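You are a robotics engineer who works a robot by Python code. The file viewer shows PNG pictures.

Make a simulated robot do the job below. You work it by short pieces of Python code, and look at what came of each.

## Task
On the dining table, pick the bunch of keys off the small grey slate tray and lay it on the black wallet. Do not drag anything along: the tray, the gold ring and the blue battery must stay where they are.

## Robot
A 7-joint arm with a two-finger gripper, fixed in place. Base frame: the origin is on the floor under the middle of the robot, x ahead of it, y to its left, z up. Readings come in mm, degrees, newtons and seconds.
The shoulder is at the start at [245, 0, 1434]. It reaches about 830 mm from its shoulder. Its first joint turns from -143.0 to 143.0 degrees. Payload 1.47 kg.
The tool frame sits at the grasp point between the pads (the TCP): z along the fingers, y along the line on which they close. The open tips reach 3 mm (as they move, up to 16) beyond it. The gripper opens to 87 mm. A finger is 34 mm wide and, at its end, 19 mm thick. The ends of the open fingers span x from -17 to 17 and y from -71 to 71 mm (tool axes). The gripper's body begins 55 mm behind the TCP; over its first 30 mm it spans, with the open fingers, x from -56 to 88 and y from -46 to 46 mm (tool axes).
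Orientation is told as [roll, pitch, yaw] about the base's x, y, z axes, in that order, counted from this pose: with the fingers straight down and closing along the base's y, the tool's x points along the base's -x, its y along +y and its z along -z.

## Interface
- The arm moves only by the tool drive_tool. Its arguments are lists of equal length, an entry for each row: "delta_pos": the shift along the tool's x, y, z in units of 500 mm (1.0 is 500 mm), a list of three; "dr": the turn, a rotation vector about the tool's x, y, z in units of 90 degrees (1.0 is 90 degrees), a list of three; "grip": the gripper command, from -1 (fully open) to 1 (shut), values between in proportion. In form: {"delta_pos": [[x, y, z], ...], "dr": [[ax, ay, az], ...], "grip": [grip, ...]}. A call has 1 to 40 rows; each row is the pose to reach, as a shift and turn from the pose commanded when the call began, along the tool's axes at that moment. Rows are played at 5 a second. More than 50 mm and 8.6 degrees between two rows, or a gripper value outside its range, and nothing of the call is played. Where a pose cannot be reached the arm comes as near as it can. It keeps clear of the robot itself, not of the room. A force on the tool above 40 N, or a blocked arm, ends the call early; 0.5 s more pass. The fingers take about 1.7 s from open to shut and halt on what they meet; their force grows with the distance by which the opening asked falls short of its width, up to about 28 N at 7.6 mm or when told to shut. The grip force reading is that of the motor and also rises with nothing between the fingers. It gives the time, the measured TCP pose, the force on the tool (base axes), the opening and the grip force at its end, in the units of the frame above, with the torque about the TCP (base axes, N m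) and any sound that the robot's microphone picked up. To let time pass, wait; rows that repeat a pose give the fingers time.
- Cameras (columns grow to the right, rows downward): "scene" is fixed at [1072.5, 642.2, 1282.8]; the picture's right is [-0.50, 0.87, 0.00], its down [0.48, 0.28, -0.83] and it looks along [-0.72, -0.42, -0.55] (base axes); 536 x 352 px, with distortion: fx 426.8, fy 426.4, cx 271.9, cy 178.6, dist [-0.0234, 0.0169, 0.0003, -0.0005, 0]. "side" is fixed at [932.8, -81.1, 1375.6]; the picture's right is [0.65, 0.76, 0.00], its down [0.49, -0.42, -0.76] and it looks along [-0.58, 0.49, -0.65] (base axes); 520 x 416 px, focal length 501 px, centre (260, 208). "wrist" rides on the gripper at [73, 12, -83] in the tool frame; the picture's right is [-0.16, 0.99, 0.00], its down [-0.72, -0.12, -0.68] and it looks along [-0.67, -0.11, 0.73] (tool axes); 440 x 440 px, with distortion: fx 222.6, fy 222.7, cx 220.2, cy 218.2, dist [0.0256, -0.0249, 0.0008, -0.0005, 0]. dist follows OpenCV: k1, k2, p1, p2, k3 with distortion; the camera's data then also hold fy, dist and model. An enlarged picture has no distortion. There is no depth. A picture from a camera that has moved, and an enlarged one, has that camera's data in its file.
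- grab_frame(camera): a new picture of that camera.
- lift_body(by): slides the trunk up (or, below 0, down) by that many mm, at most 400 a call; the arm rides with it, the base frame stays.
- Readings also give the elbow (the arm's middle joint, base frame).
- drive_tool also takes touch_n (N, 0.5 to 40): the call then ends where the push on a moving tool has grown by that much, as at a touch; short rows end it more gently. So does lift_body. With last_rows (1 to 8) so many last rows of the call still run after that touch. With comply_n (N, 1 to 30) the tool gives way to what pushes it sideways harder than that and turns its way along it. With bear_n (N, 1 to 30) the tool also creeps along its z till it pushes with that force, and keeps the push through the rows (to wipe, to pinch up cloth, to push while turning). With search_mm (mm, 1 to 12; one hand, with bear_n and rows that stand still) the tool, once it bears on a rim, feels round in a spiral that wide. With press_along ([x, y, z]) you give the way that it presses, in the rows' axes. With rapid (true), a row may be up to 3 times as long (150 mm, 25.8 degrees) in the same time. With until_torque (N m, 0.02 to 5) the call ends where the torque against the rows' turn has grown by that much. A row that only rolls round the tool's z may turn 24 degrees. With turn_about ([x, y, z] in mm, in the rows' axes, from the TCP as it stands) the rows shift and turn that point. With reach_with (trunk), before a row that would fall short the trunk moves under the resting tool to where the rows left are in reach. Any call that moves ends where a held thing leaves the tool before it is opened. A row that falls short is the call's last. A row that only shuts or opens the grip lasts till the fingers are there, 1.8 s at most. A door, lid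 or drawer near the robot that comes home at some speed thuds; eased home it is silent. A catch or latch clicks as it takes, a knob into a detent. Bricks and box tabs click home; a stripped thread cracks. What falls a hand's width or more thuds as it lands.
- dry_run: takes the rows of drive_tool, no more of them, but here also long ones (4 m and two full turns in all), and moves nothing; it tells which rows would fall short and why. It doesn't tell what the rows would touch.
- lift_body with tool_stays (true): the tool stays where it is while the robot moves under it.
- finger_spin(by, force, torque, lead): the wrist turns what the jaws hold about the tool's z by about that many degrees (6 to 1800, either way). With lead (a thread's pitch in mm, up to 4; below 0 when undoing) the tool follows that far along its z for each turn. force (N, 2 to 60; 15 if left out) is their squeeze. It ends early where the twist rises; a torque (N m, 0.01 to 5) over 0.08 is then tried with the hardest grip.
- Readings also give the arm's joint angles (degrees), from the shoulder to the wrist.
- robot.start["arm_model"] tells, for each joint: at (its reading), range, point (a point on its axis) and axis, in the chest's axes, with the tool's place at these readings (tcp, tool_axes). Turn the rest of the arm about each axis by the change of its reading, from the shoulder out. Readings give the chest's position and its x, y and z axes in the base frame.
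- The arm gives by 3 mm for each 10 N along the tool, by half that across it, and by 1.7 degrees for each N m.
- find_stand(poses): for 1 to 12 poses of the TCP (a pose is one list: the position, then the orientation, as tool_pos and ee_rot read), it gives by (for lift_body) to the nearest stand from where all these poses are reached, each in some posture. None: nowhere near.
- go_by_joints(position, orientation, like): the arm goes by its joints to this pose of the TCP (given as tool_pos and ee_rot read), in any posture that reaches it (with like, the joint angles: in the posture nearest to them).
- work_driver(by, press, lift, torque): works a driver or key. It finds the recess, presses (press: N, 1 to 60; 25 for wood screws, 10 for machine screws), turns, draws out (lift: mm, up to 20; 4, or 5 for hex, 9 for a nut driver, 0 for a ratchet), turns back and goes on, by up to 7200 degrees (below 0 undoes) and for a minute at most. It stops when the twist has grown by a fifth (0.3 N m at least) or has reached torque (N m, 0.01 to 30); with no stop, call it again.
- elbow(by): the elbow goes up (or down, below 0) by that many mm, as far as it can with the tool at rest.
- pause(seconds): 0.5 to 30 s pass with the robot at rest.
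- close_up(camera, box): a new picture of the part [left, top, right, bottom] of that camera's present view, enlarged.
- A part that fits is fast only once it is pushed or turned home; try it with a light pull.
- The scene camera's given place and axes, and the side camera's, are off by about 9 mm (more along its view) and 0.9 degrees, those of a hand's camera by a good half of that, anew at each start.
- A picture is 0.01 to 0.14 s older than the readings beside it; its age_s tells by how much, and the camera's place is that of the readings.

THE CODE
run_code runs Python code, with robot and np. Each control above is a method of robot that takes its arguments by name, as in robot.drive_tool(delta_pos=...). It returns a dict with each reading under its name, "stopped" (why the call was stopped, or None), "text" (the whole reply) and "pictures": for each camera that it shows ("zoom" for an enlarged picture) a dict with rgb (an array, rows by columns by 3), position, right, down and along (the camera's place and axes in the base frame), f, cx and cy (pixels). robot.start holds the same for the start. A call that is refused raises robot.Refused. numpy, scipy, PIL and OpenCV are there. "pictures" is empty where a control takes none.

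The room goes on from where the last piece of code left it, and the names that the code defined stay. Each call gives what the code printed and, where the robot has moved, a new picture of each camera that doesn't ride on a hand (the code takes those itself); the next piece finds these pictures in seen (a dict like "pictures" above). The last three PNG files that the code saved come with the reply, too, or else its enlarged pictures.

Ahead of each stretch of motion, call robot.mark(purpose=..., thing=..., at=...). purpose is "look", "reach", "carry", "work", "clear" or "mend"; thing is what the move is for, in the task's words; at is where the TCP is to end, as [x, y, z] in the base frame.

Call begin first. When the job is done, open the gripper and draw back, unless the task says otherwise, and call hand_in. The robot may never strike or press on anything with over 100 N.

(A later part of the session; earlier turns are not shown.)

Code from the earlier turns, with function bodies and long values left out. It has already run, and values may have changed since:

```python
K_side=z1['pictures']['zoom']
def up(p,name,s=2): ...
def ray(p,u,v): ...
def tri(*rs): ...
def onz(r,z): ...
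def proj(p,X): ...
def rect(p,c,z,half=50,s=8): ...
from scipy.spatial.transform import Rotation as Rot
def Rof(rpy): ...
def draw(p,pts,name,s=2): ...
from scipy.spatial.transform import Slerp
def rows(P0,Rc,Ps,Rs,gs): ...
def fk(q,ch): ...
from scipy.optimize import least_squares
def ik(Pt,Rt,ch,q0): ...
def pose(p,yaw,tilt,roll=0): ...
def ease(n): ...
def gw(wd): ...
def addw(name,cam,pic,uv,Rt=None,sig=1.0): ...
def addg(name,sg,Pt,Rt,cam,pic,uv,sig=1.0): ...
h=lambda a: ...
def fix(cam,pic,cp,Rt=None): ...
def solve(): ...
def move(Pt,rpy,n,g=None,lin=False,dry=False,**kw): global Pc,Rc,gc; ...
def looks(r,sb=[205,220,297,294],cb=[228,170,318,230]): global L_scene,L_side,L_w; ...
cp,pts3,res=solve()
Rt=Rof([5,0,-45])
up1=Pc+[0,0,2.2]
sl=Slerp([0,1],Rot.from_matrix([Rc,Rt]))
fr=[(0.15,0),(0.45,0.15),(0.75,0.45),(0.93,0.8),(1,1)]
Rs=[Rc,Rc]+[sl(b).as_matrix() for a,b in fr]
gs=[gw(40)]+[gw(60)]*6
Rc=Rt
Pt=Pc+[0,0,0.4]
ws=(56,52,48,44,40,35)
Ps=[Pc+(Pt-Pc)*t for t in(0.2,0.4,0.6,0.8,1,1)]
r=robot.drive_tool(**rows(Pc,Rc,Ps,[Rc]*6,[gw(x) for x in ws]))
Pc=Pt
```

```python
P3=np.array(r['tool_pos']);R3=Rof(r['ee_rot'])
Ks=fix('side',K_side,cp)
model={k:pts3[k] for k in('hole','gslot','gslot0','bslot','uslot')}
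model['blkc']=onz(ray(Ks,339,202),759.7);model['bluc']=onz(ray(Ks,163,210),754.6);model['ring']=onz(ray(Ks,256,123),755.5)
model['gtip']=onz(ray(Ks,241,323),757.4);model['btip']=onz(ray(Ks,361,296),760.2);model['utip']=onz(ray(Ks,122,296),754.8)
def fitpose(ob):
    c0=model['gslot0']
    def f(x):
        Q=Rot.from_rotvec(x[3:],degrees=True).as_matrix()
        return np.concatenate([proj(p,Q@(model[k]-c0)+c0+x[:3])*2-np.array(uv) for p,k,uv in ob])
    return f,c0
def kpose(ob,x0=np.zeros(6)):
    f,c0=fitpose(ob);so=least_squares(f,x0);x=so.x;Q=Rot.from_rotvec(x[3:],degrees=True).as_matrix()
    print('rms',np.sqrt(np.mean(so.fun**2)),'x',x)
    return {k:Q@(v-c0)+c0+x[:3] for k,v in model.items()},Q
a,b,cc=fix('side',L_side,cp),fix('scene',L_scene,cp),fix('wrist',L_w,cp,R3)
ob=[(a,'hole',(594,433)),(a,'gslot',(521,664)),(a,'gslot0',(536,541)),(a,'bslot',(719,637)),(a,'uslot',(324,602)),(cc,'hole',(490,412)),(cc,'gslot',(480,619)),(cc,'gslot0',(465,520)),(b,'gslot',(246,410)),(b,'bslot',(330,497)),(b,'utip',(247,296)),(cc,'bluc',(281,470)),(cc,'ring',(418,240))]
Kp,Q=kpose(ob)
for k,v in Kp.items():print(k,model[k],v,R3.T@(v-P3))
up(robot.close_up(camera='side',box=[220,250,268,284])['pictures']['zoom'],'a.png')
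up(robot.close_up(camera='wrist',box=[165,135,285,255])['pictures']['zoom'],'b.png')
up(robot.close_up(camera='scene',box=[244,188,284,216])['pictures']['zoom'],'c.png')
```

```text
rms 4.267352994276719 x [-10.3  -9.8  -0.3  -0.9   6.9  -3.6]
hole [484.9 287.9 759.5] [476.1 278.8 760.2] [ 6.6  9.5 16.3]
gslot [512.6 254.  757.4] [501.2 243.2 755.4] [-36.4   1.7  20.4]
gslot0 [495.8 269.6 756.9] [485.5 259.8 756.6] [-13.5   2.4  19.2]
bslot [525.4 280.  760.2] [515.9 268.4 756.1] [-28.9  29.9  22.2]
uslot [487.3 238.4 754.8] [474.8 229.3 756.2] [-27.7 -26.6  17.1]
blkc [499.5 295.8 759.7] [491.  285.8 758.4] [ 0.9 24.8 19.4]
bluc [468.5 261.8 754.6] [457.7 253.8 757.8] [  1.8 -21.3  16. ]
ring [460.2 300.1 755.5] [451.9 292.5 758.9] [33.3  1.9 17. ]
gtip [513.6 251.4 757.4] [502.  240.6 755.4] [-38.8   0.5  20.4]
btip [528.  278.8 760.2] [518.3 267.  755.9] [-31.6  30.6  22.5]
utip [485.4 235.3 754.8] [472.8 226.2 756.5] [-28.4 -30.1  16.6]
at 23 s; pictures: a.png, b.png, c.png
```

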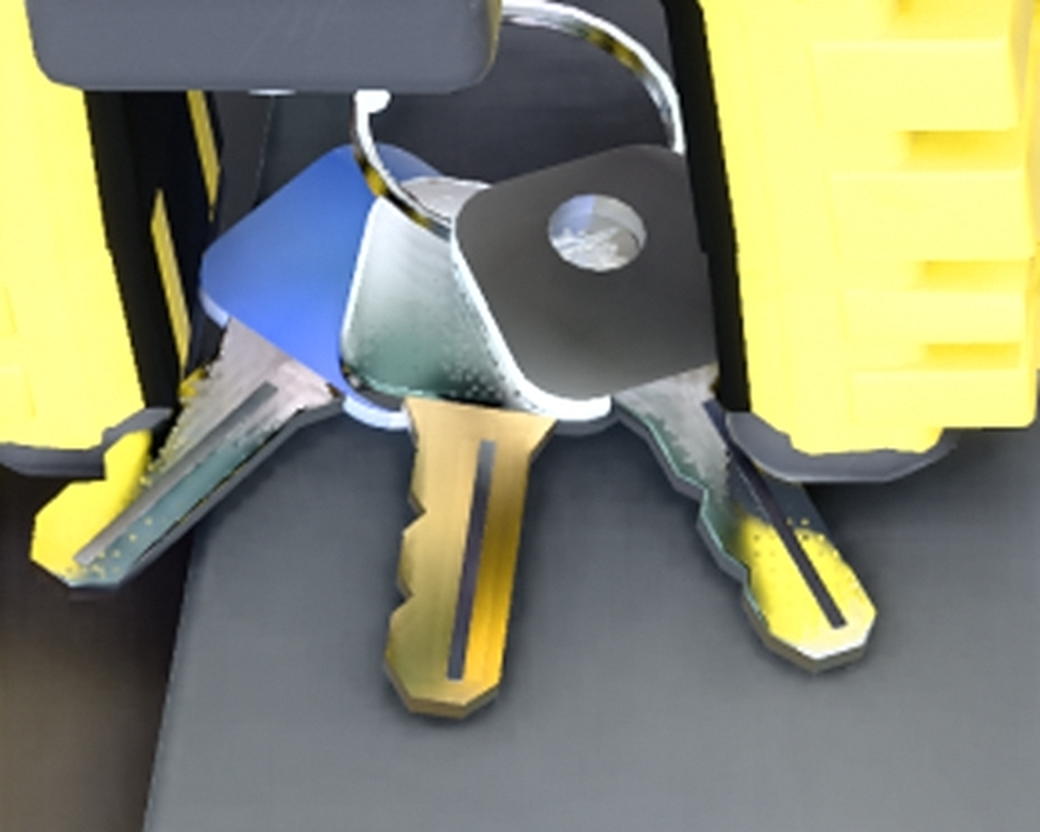

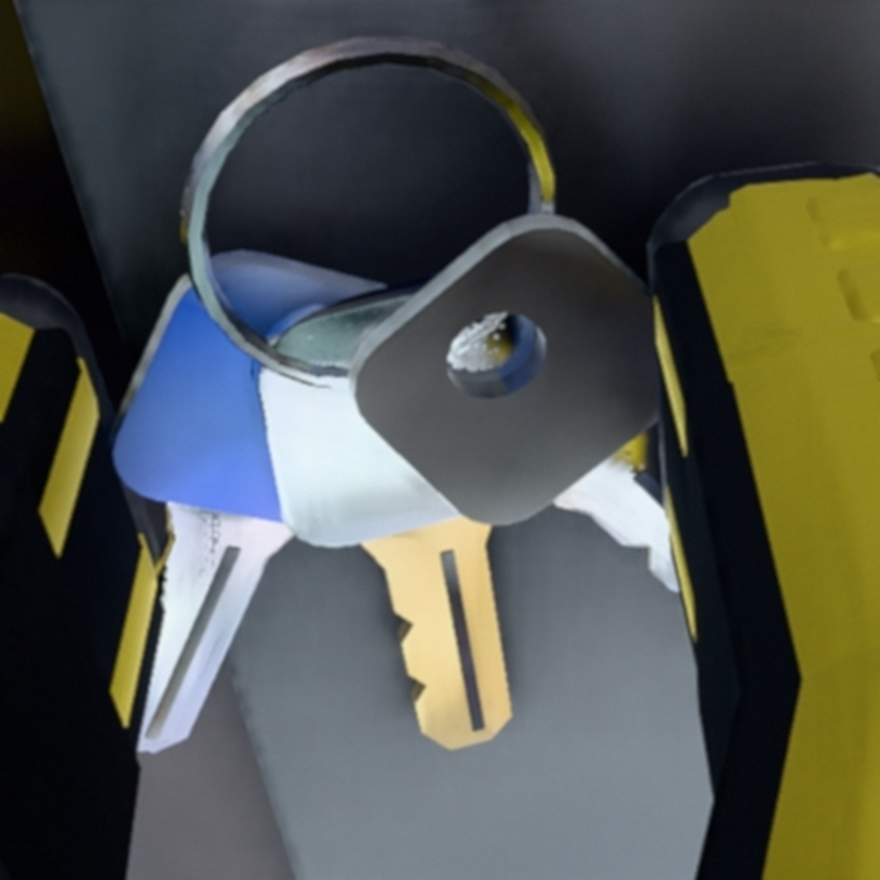

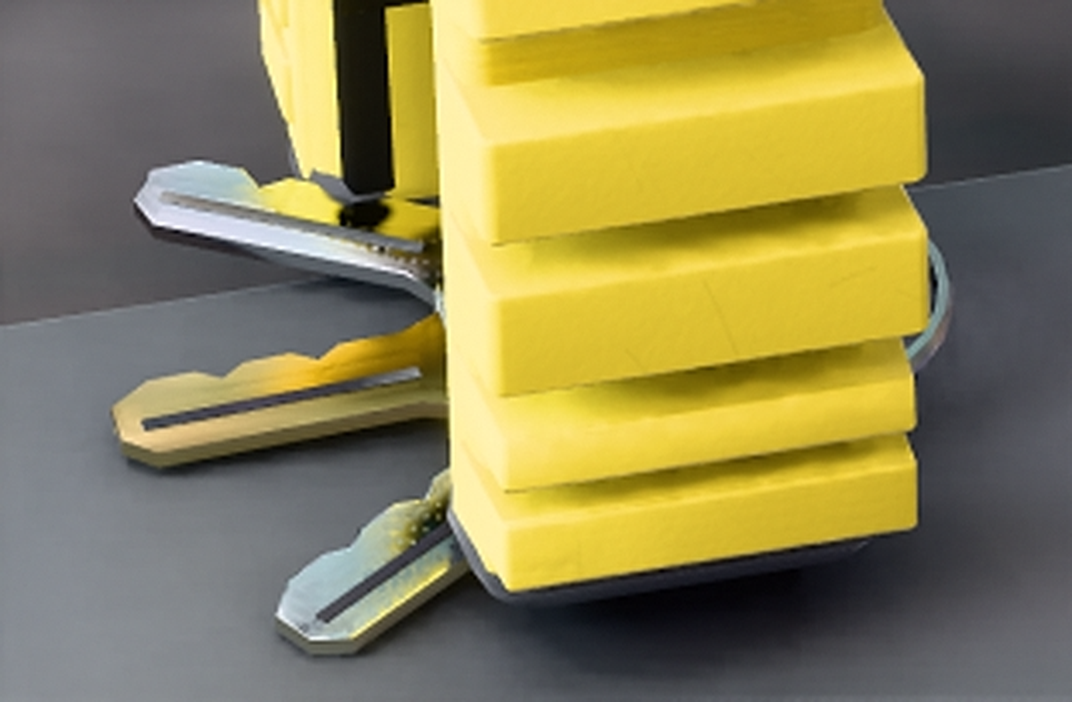

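```python
robot.mark(purpose='carry',thing='bunch of keys',at=[473,266.5,787])
Wprev=L_w
r=move(Pc+[0,0,12],[5,0,-45],5)
looks(r,sb=[195,220,287,294])
```

```text
stopped in row 4: the held thing left the tool; the commanded pose is now the measured one
time: 23.9
tool_pos: [473.6, 266.2, 783.3]
ee_rot: [5.0, 0.0, -45.1]
contact_force: [0.1, -0.6, 0.6]
ft_torque: [0.03, 0.04, -0.01]
width: 35.4
gripper_force: 4.0
joint angles: [-32.6, 6.2, -30.1, 26.1, -63.1, -36.9, 64.8]
elbow: [308.7, 199.2, 966.4]
joints allow a turn about the tool's z of: [100.0, -240.0]
trunk travel left (down, up): [-547.0, 693.0]
chest position: [-0.7, -0.4, 1172.0]
chest axes: [[1.0, 0.0, 0.0001], [0.0, 1.0, 0.0], [-0.0001, 0.0, 1.0]]
stopped in row 4: the held thing left the tool; the commanded pose is now the measured one
at 24 s; pictures: scene, side, a.png, b.png, c.png
```

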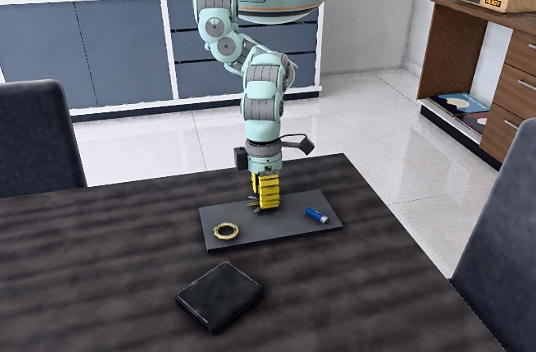

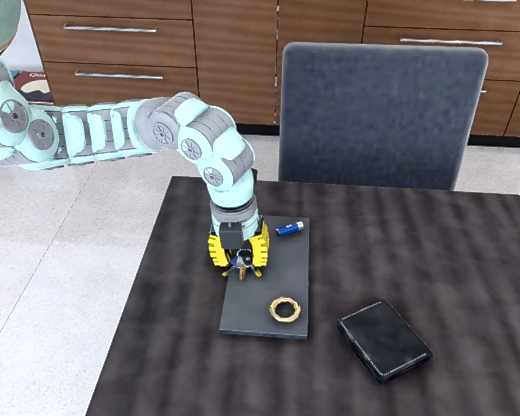

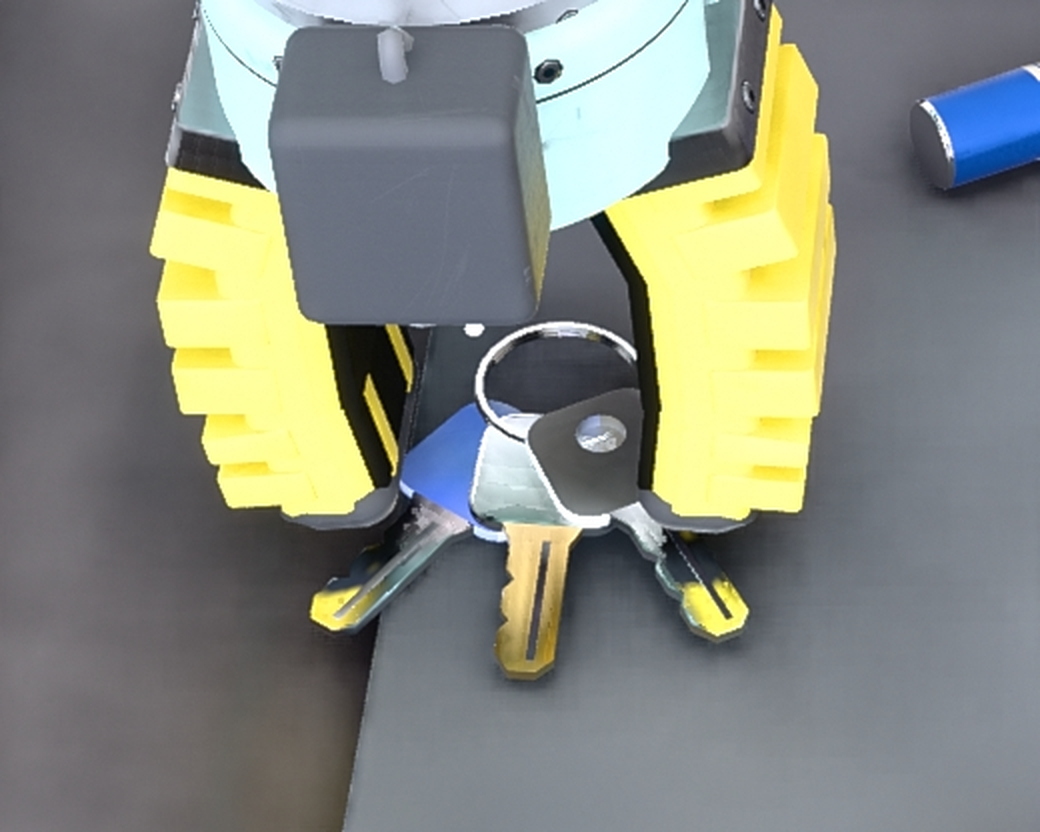

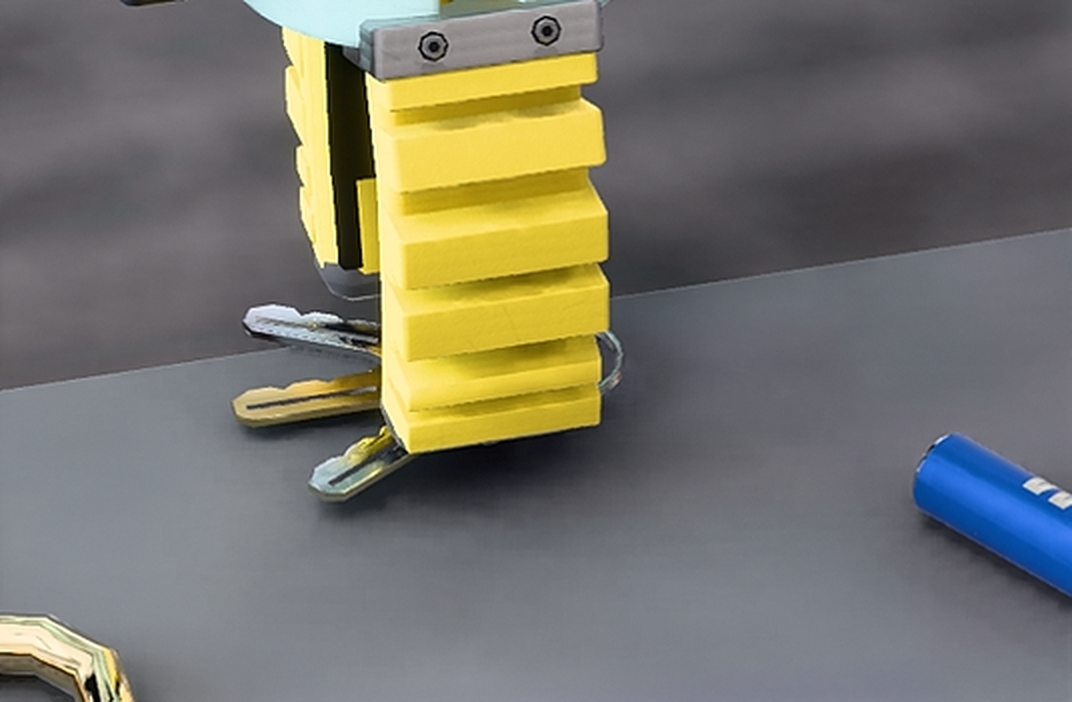

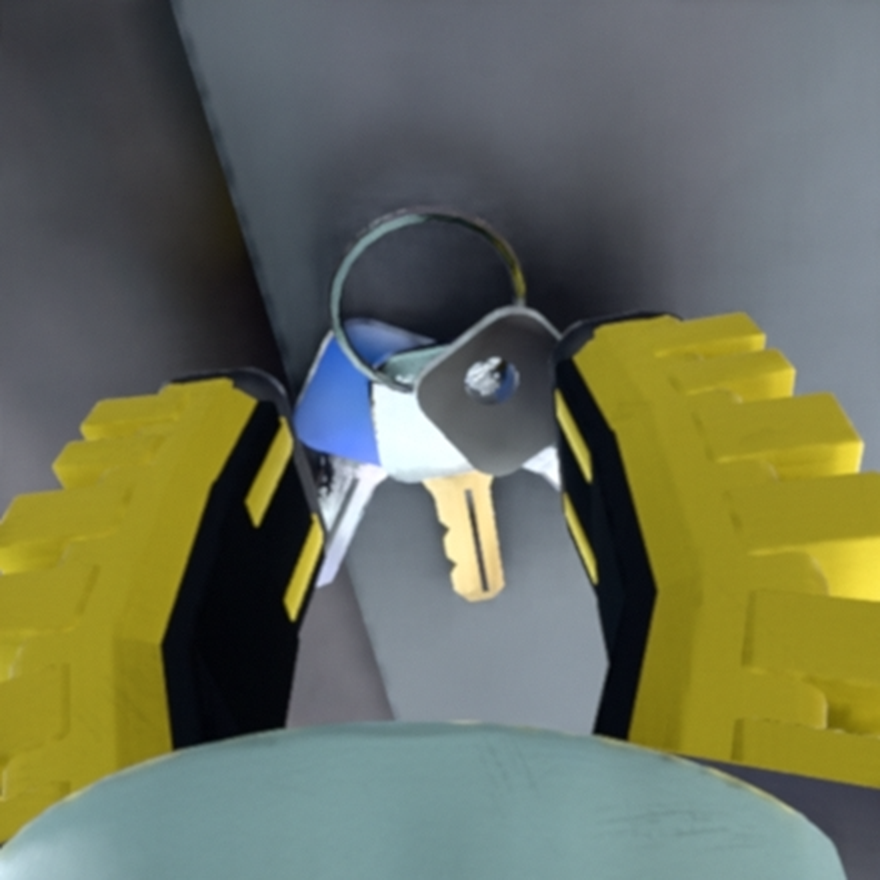

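```python
P4=np.array(r['tool_pos']);R4=Rof(r['ee_rot'])
a,b,cc=fix('side',L_side,cp),fix('scene',L_scene,cp),fix('wrist',L_w,cp,R4)
ob=[(a,'hole',(601,434)),(a,'gslot',(530,659)),(a,'gslot0',(547,543)),(a,'bslot',(729,618)),(a,'uslot',(335,616)),(cc,'hole',(492,380)),(cc,'gslot',(485,591)),(cc,'gslot0',(468,490)),(b,'gslot',(246,407)),(b,'bslot',(331,485)),(cc,'ring',(425,210))]
Kp,Q=kpose(ob)
nt=np.array([0.7056,0.7086,0]);n0=nt@pts3['c1'];tt=np.array([0.7086,-0.7056,0])
for k,v in Kp.items():print(k,v,R4.T@(v-P4),round(nt@v-n0,1),round(tt@v,1))
d=Kp['blkc']-Kp['bluc'];print(np.degrees(np.arctan2(d[1],d[0]))-90,np.linalg.norm(d))
d=Kp['gslot']-Kp['gslot0'];print(np.degrees(np.arctan2(d[1],d[0])))
print('tcp',nt@P4-n0,tt@P4,'contact level',nt@(P4+R4[:,2]*16)-n0)
print('edge',[nt@onz(ray(a,u/2,v/2),752.2)-n0 for u,v in((371,660),(344,825),(427,345))],'bluecorner',nt@onz(ray(a,400/2,475/2),754.6)-n0)
```

```text
rms 4.6924767126994125 x [-8.8 -9.1  0.6  1.1  1.3 -3.3]
hole [477.2 279.4 760.7] [ 6.8  9.8 23.5] 29.5 141.0
gslot [502.9 243.9 757.4] [-36.5   2.8  26.3] 22.5 184.2
gslot0 [487.  260.5 757.5] [-13.5   3.2  26.2] 23.0 161.3
bslot [517.3 269.2 760.3] [-28.7  30.9  25.8] 50.5 176.6
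uslot [476.7 229.9 755.1] [-27.9 -25.8  26.1] -5.9 175.5
blkc [492.2 286.4 760.7] [ 1.2 25.4 24.9] 45.1 146.7
bluc [459.3 254.3 755.7] [  1.7 -20.9  25.9] -0.9 146.0
ring [453.2 293.  757.5] [33.4  2.2 26.1] 22.2 114.4
gtip [503.7 241.3 757.3] [-38.9   1.5  26.3] 21.3 186.7
btip [519.7 267.8 760.2] [-31.4  31.6  25.9] 51.3 179.3
utip [474.6 226.9 755. ] [-28.6 -29.4  25.8] -9.5 176.2
-45.71679859981584 46.27035440608869
-46.14514510401749
tcp 17.626759563764097 147.76224000000002 contact level 19.021230787606157
edge [np.float64(-0.799402668437267), np.float64(-0.5291346649609636), np.float64(-0.6821617479015458)] bluecorner -0.9395927539310946
at 24 s; pictures: none, as the robot has not moved
```

```python
print('pad centre predicted',proj(a,P4+R4@np.array([-13.9,0,15.5]))*2)
Pc=P4.copy();Rc=R4.copy();Rt=Rof([5.3,0,-45.5])
Pt=nt*(n0+18.7)+tt*143.3;Pt[2]=770.5
robot.mark(purpose='mend',thing='bunch of keys',at=[Pt[0],Pt[1],772.8])
print(Pt)
zs=[783.3,783.3,783,781.5,779.5,777.5,776,775,774.2,773.5,772.9,772.3,771.7,771.1,770.5]
fs=[0,0,0.4,0.8]+[1]*11
Ps=[np.r_[(Pc+(Pt-Pc)*f)[:2],z] for f,z in zip(fs,zs)]
Rs=[Rc,Rc]+[Rt]*13
gs=[gw(44)]+[gw(50)]*14
r=robot.drive_tool(**rows(Pc,Rc,Ps,Rs,gs),touch_n=1.8);Rc=Rt;gc=gs[-1];Pc=np.array(r['tool_pos'])
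print(r['text']);looks(r,sb=[195,220,287,294])
print(nt@Pc-n0,tt@Pc)
```

```text
pad centre predicted [519.7 494.7]
[471.2 270.1 770.5]
time: 28.0
tool_pos: [470.2, 272.3, 771.4]
ee_rot: [5.3, 0.1, -45.3]
contact_force: [0.6, 0.0, 0.6]
ft_torque: [0.03, 0.01, 0.01]
width: 51.0
gripper_force: 3.9
joint angles: [-31.4, 5.7, -30.3, 25.3, -62.0, -35.9, 66.9]
elbow: [308.9, 201.2, 962.2]
joints allow a turn about the tool's z of: [100.0, -240.0]
trunk travel left (down, up): [-547.0, 693.0]
chest position: [-0.7, -0.4, 1172.0]
chest axes: [[1.0, 0.0, 0.0], [0.0, 1.0, 0.0], [0.0, 0.0, 1.0]]
stopped in row 15: the force on the tool changed by as much as was asked; the commanded pose now lies on the row's line, as far along as the tool got
19.550179563764175 141.04883999999998
at 28 s; pictures: scene, side, a.png, b.png, c.png
```

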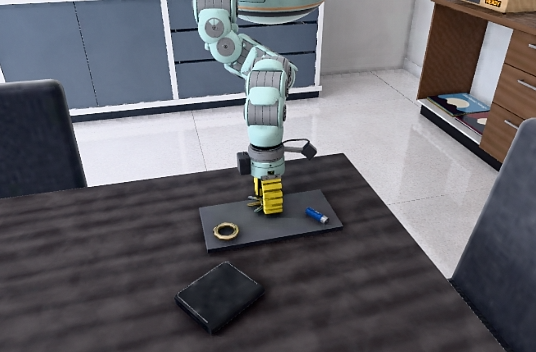

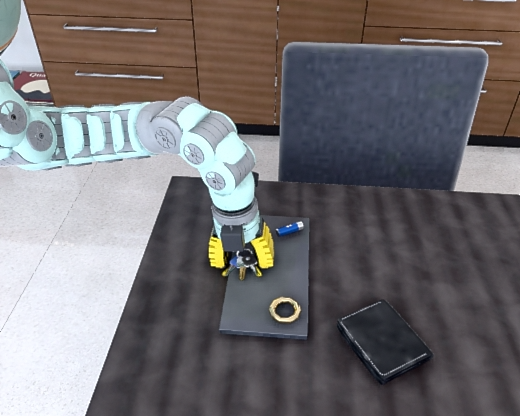

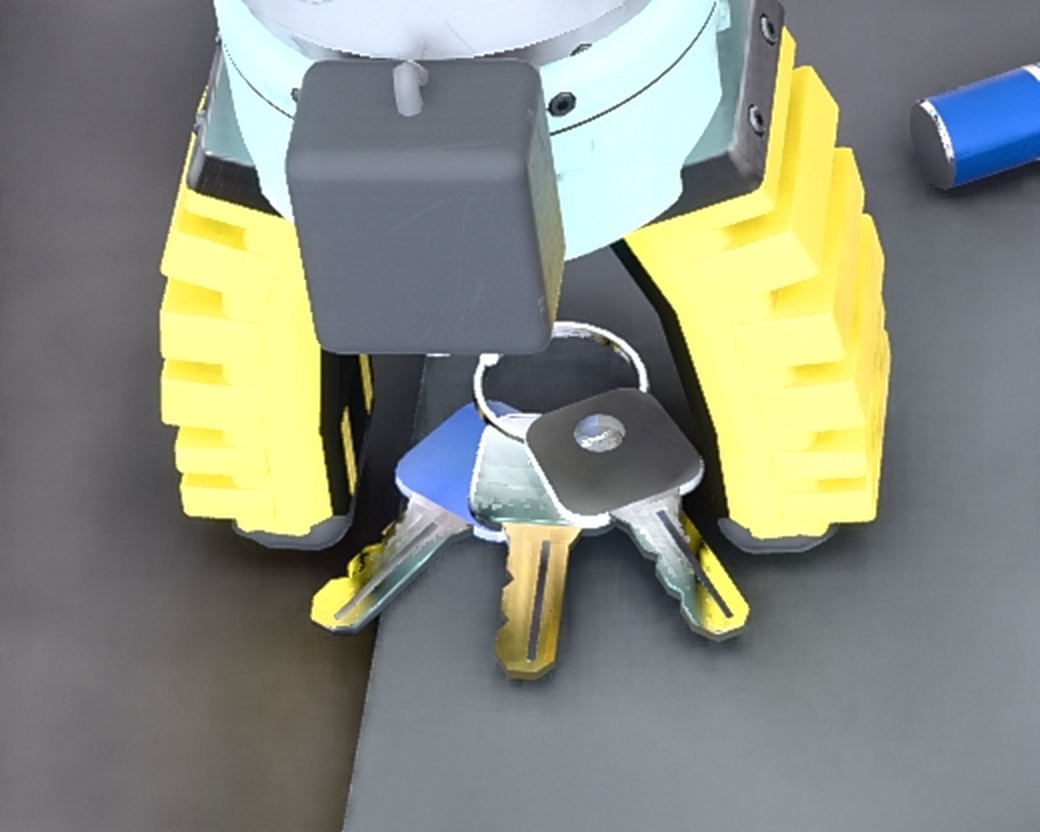

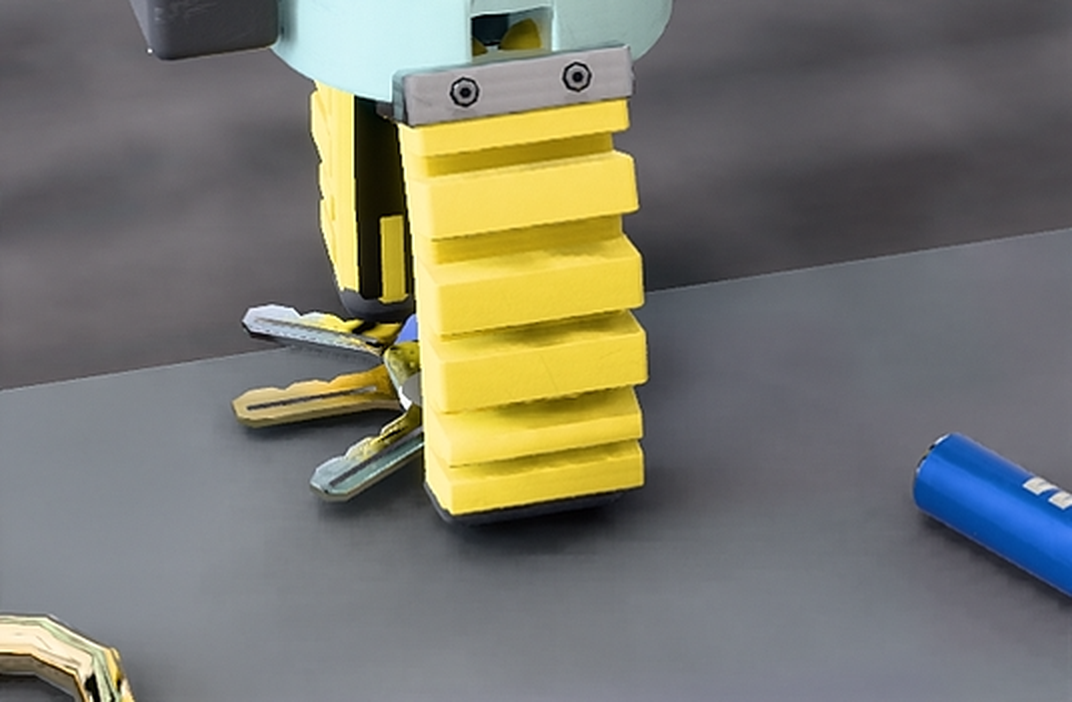

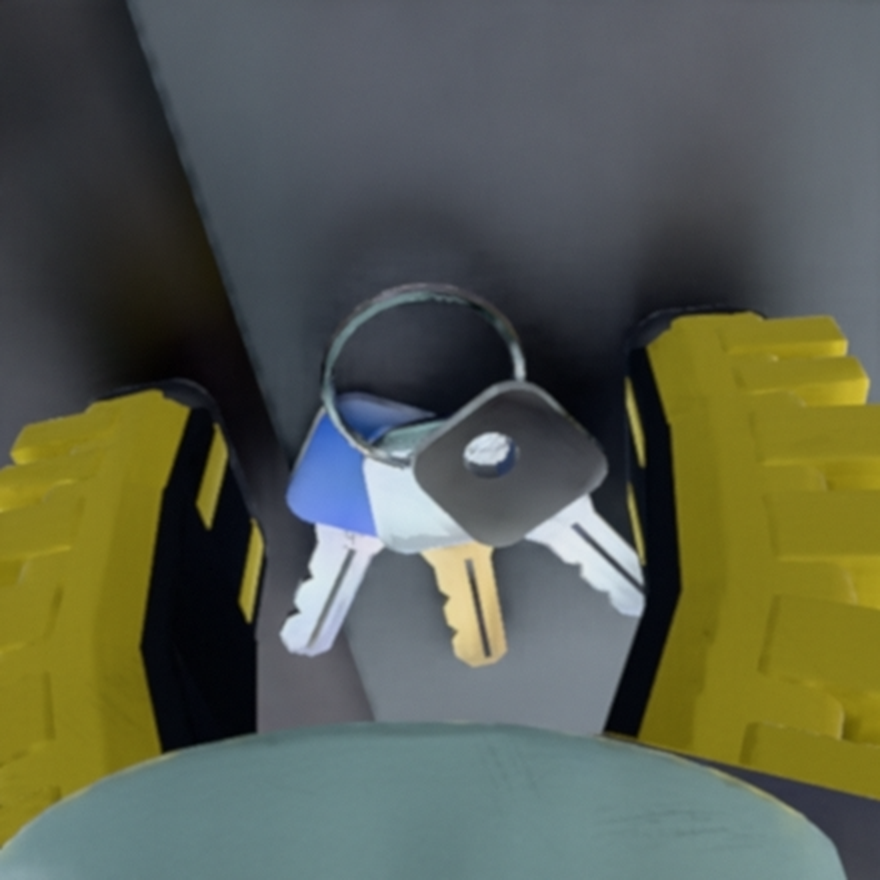

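```python
robot.mark(purpose='reach',thing='bunch of keys',at=Pc.tolist())
ws=(46,42,37)
r=robot.drive_tool(delta_pos=[[0,0,0]]*3,dr=[[0,0,0]]*3,grip=[gw(x) for x in ws]);gc=gw(ws[-1])
print(r['text']);looks(r,sb=[195,220,287,294])
```

```text
time: 29.4
tool_pos: [470.3, 272.0, 772.8]
ee_rot: [5.4, 0.0, -45.4]
contact_force: [0.4, 1.0, 4.2]
mean force: [0.03, 0.24, 2.2]
ft_torque: [-0.03, -0.03, -0.02]
width: 41.4
gripper_force: 21.6
joint angles: [-31.9, 5.7, -30.3, 25.5, -62.3, -35.9, 66.8]
elbow: [303.1, 197.5, 965.6]
joints allow a turn about the tool's z of: [100.0, -240.0]
trunk travel left (down, up): [-547.0, 693.0]
chest position: [-0.4, -0.2, 1172.0]
chest axes: [[1.0, 0.0, 0.0004], [0.0, 1.0, 0.0003], [-0.0004, -0.0003, 1.0]]
at 29 s; pictures: scene, side, a.png, b.png, c.png
```

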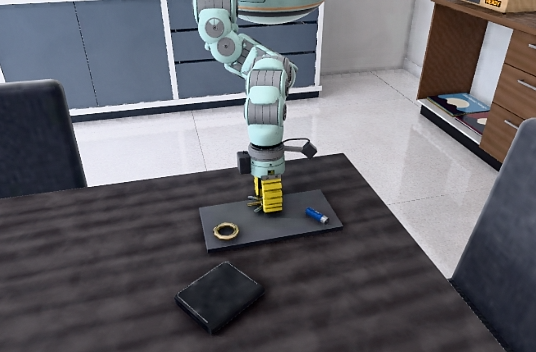

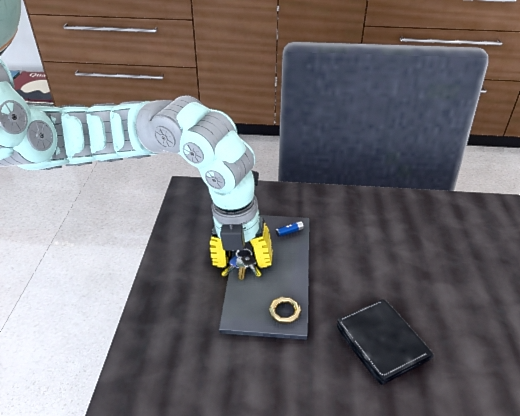

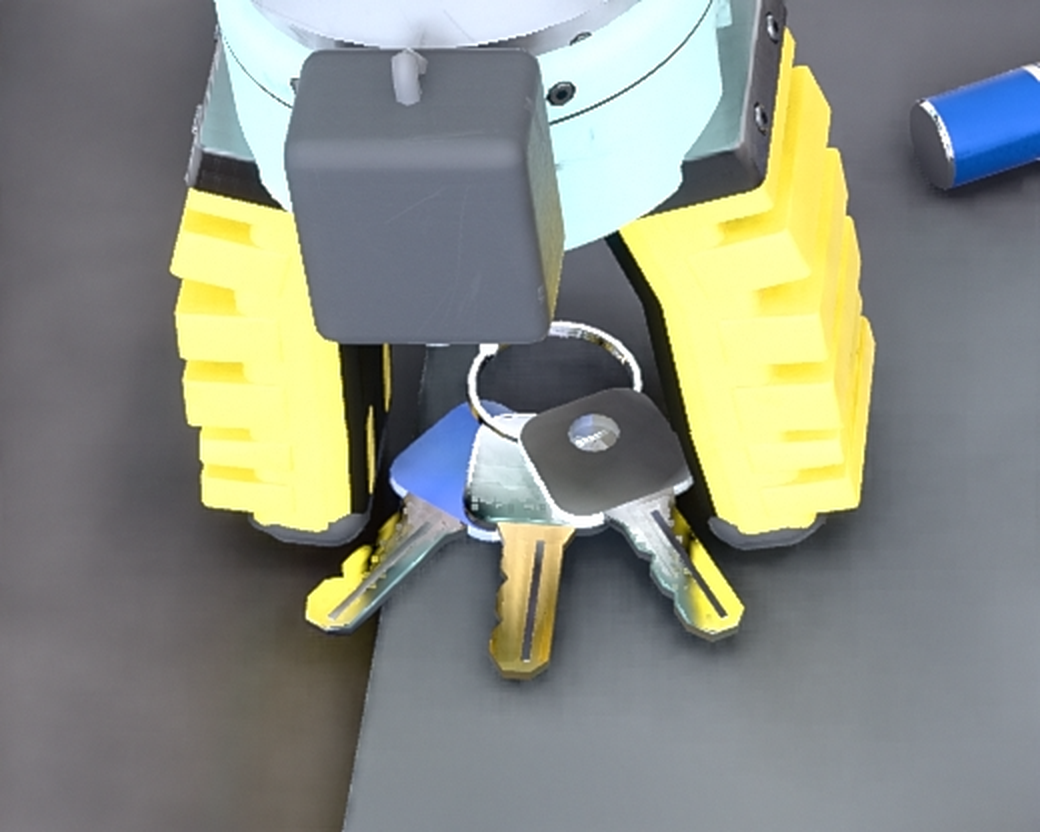

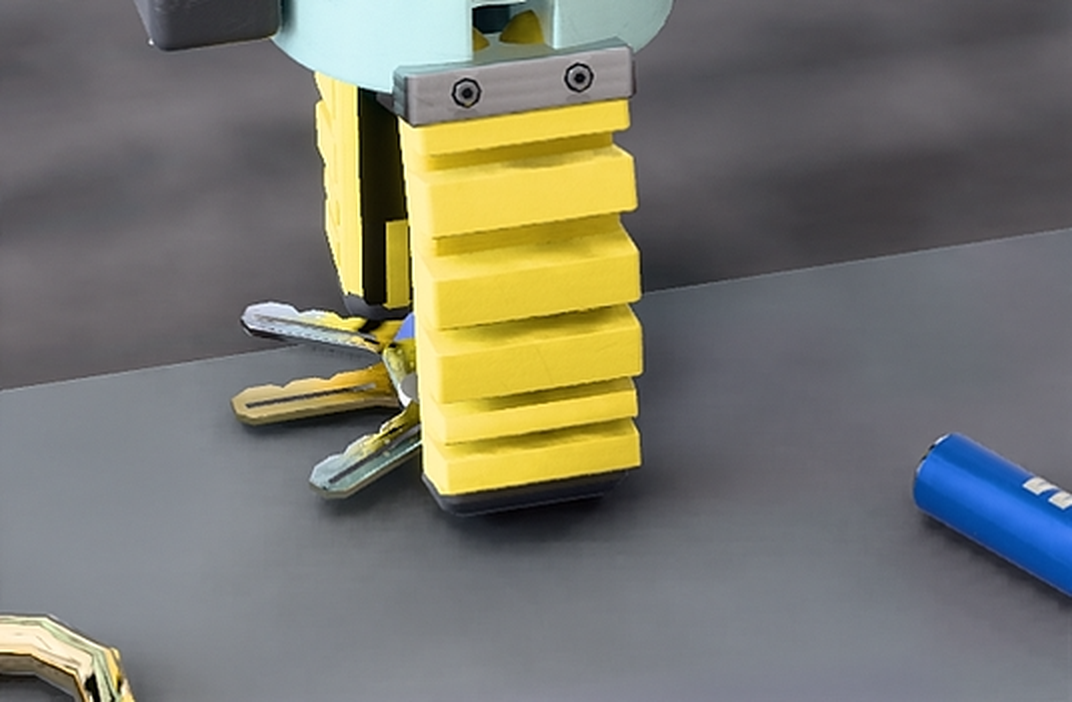

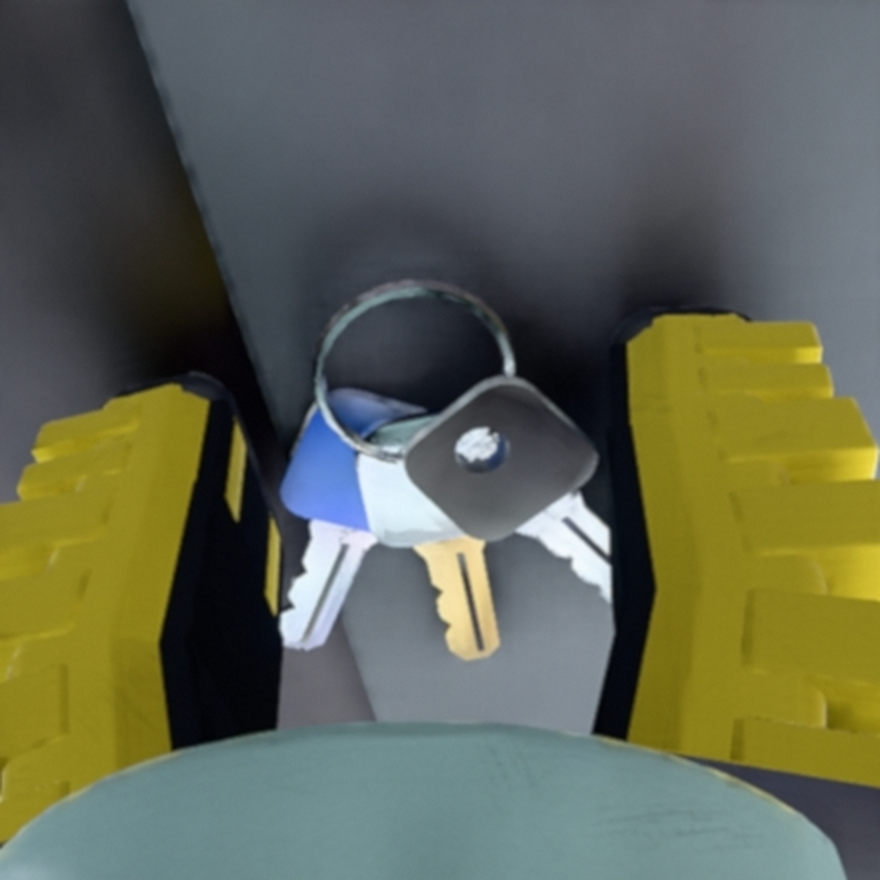

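```python
robot.mark(purpose='carry',thing='bunch of keys',at=[470.3,272,784])
Wprev=L_w
r=move(Pc+[0,0,12],[5.3,0,-45.5],5)
looks(r,sb=[195,220,287,294])
```

```text
stopped in row 5: the held thing left the tool; the commanded pose is now the measured one
time: 30.4
tool_pos: [470.6, 270.2, 781.5]
ee_rot: [5.1, 0.0, -45.2]
contact_force: [-0.3, 0.2, -0.3]
ft_torque: [-0.01, 0.01, 0.0]
width: 54.1
gripper_force: 3.7
joint angles: [-32.9, 6.2, -30.3, 25.9, -63.1, -36.6, 66.2]
elbow: [303.9, 200.4, 968.7]
joints allow a turn about the tool's z of: [100.0, -240.0]
trunk travel left (down, up): [-547.0, 693.0]
chest position: [-0.7, -0.4, 1172.0]
chest axes: [[1.0, 0.0, 0.0], [0.0, 1.0, 0.0], [0.0, 0.0, 1.0]]
stopped in row 5: the held thing left the tool; the commanded pose is now the measured one
at 31 s; pictures: scene, side, a.png, b.png, c.png
```

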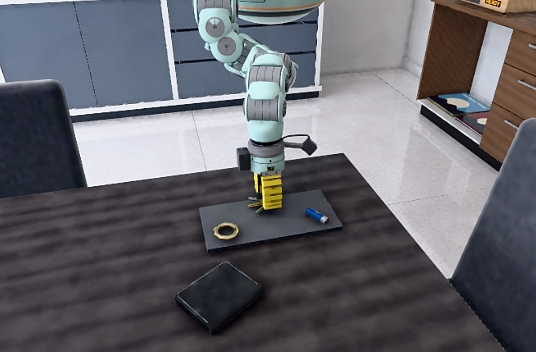

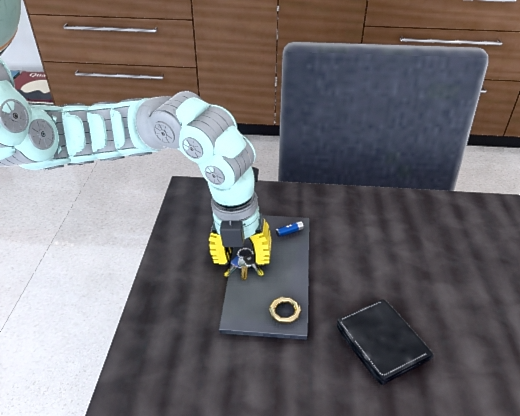

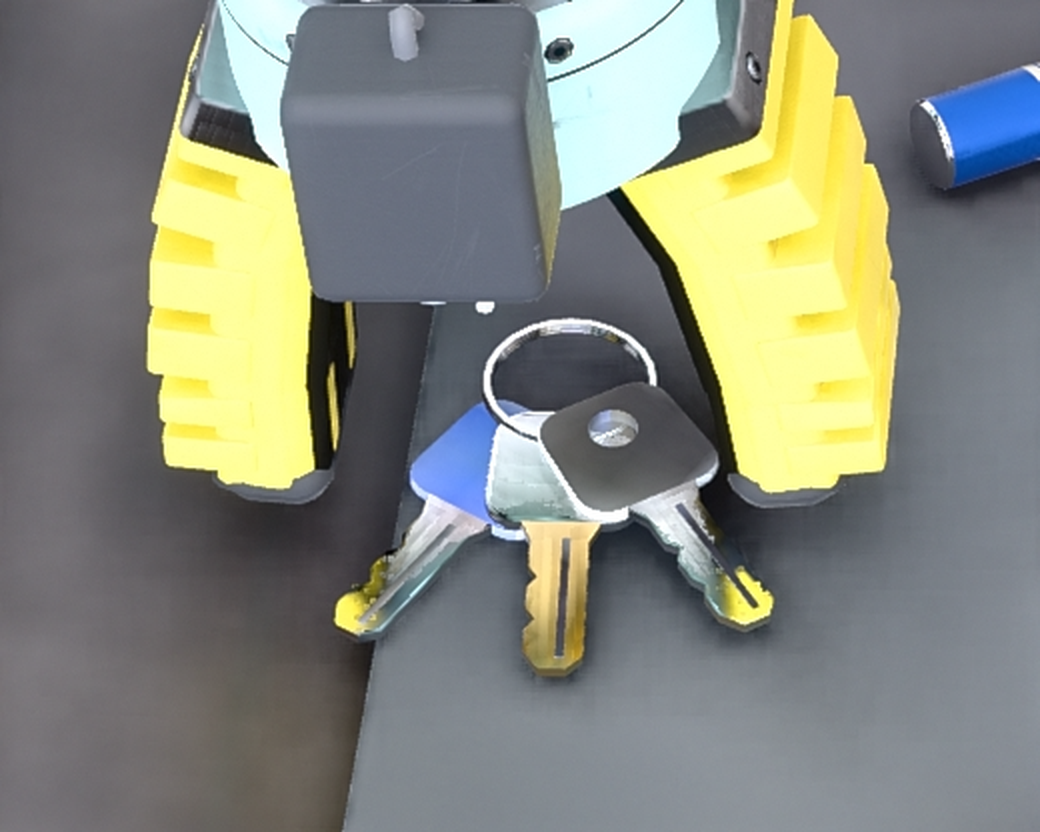

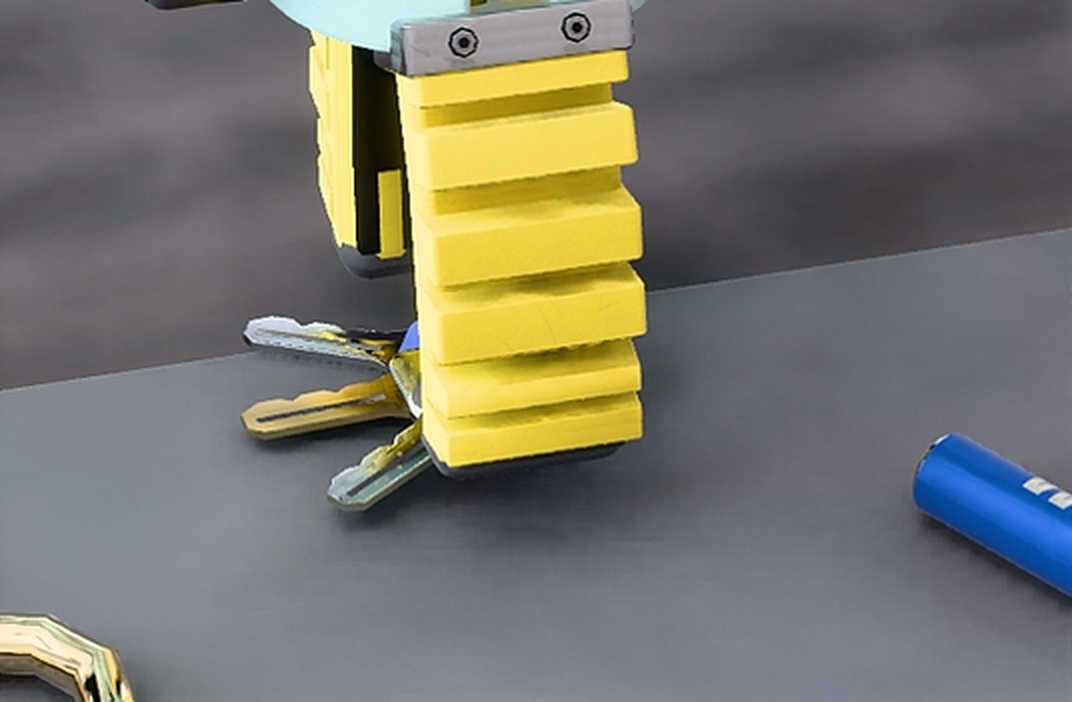

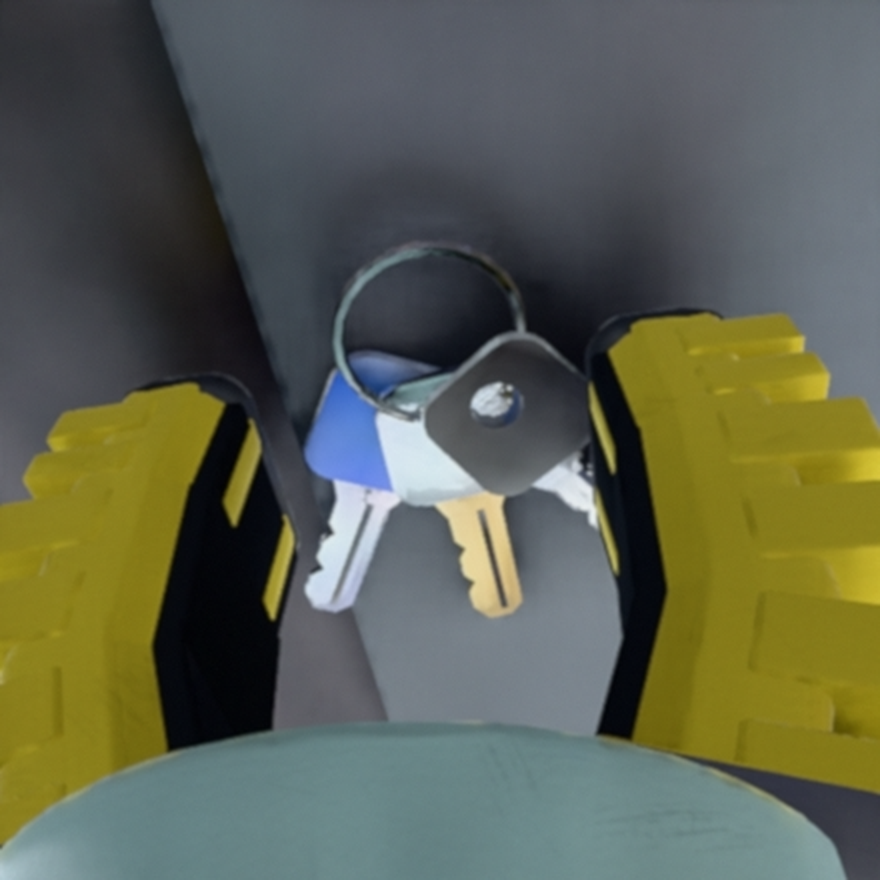

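```python
print('grip commanded',gc,'=> width',(1-gc)*87/2, move.__globals__ is globals(), move.__globals__['gc'])
P5=np.array(r['tool_pos']);R5=Rof(r['ee_rot'])
g=robot.grab_frame(camera='wrist');print({k:v for k,v in g.items() if k!='pictures'})
looks(r,sb=[195,220,287,294])
```

```text
grip commanded 0.14942528735632188 => width 37.0 True 0.14942528735632188
{'stopped': None, 'text': 'taken', 'taken': ''}
at 31 s; pictures: a.png, b.png, c.png
```

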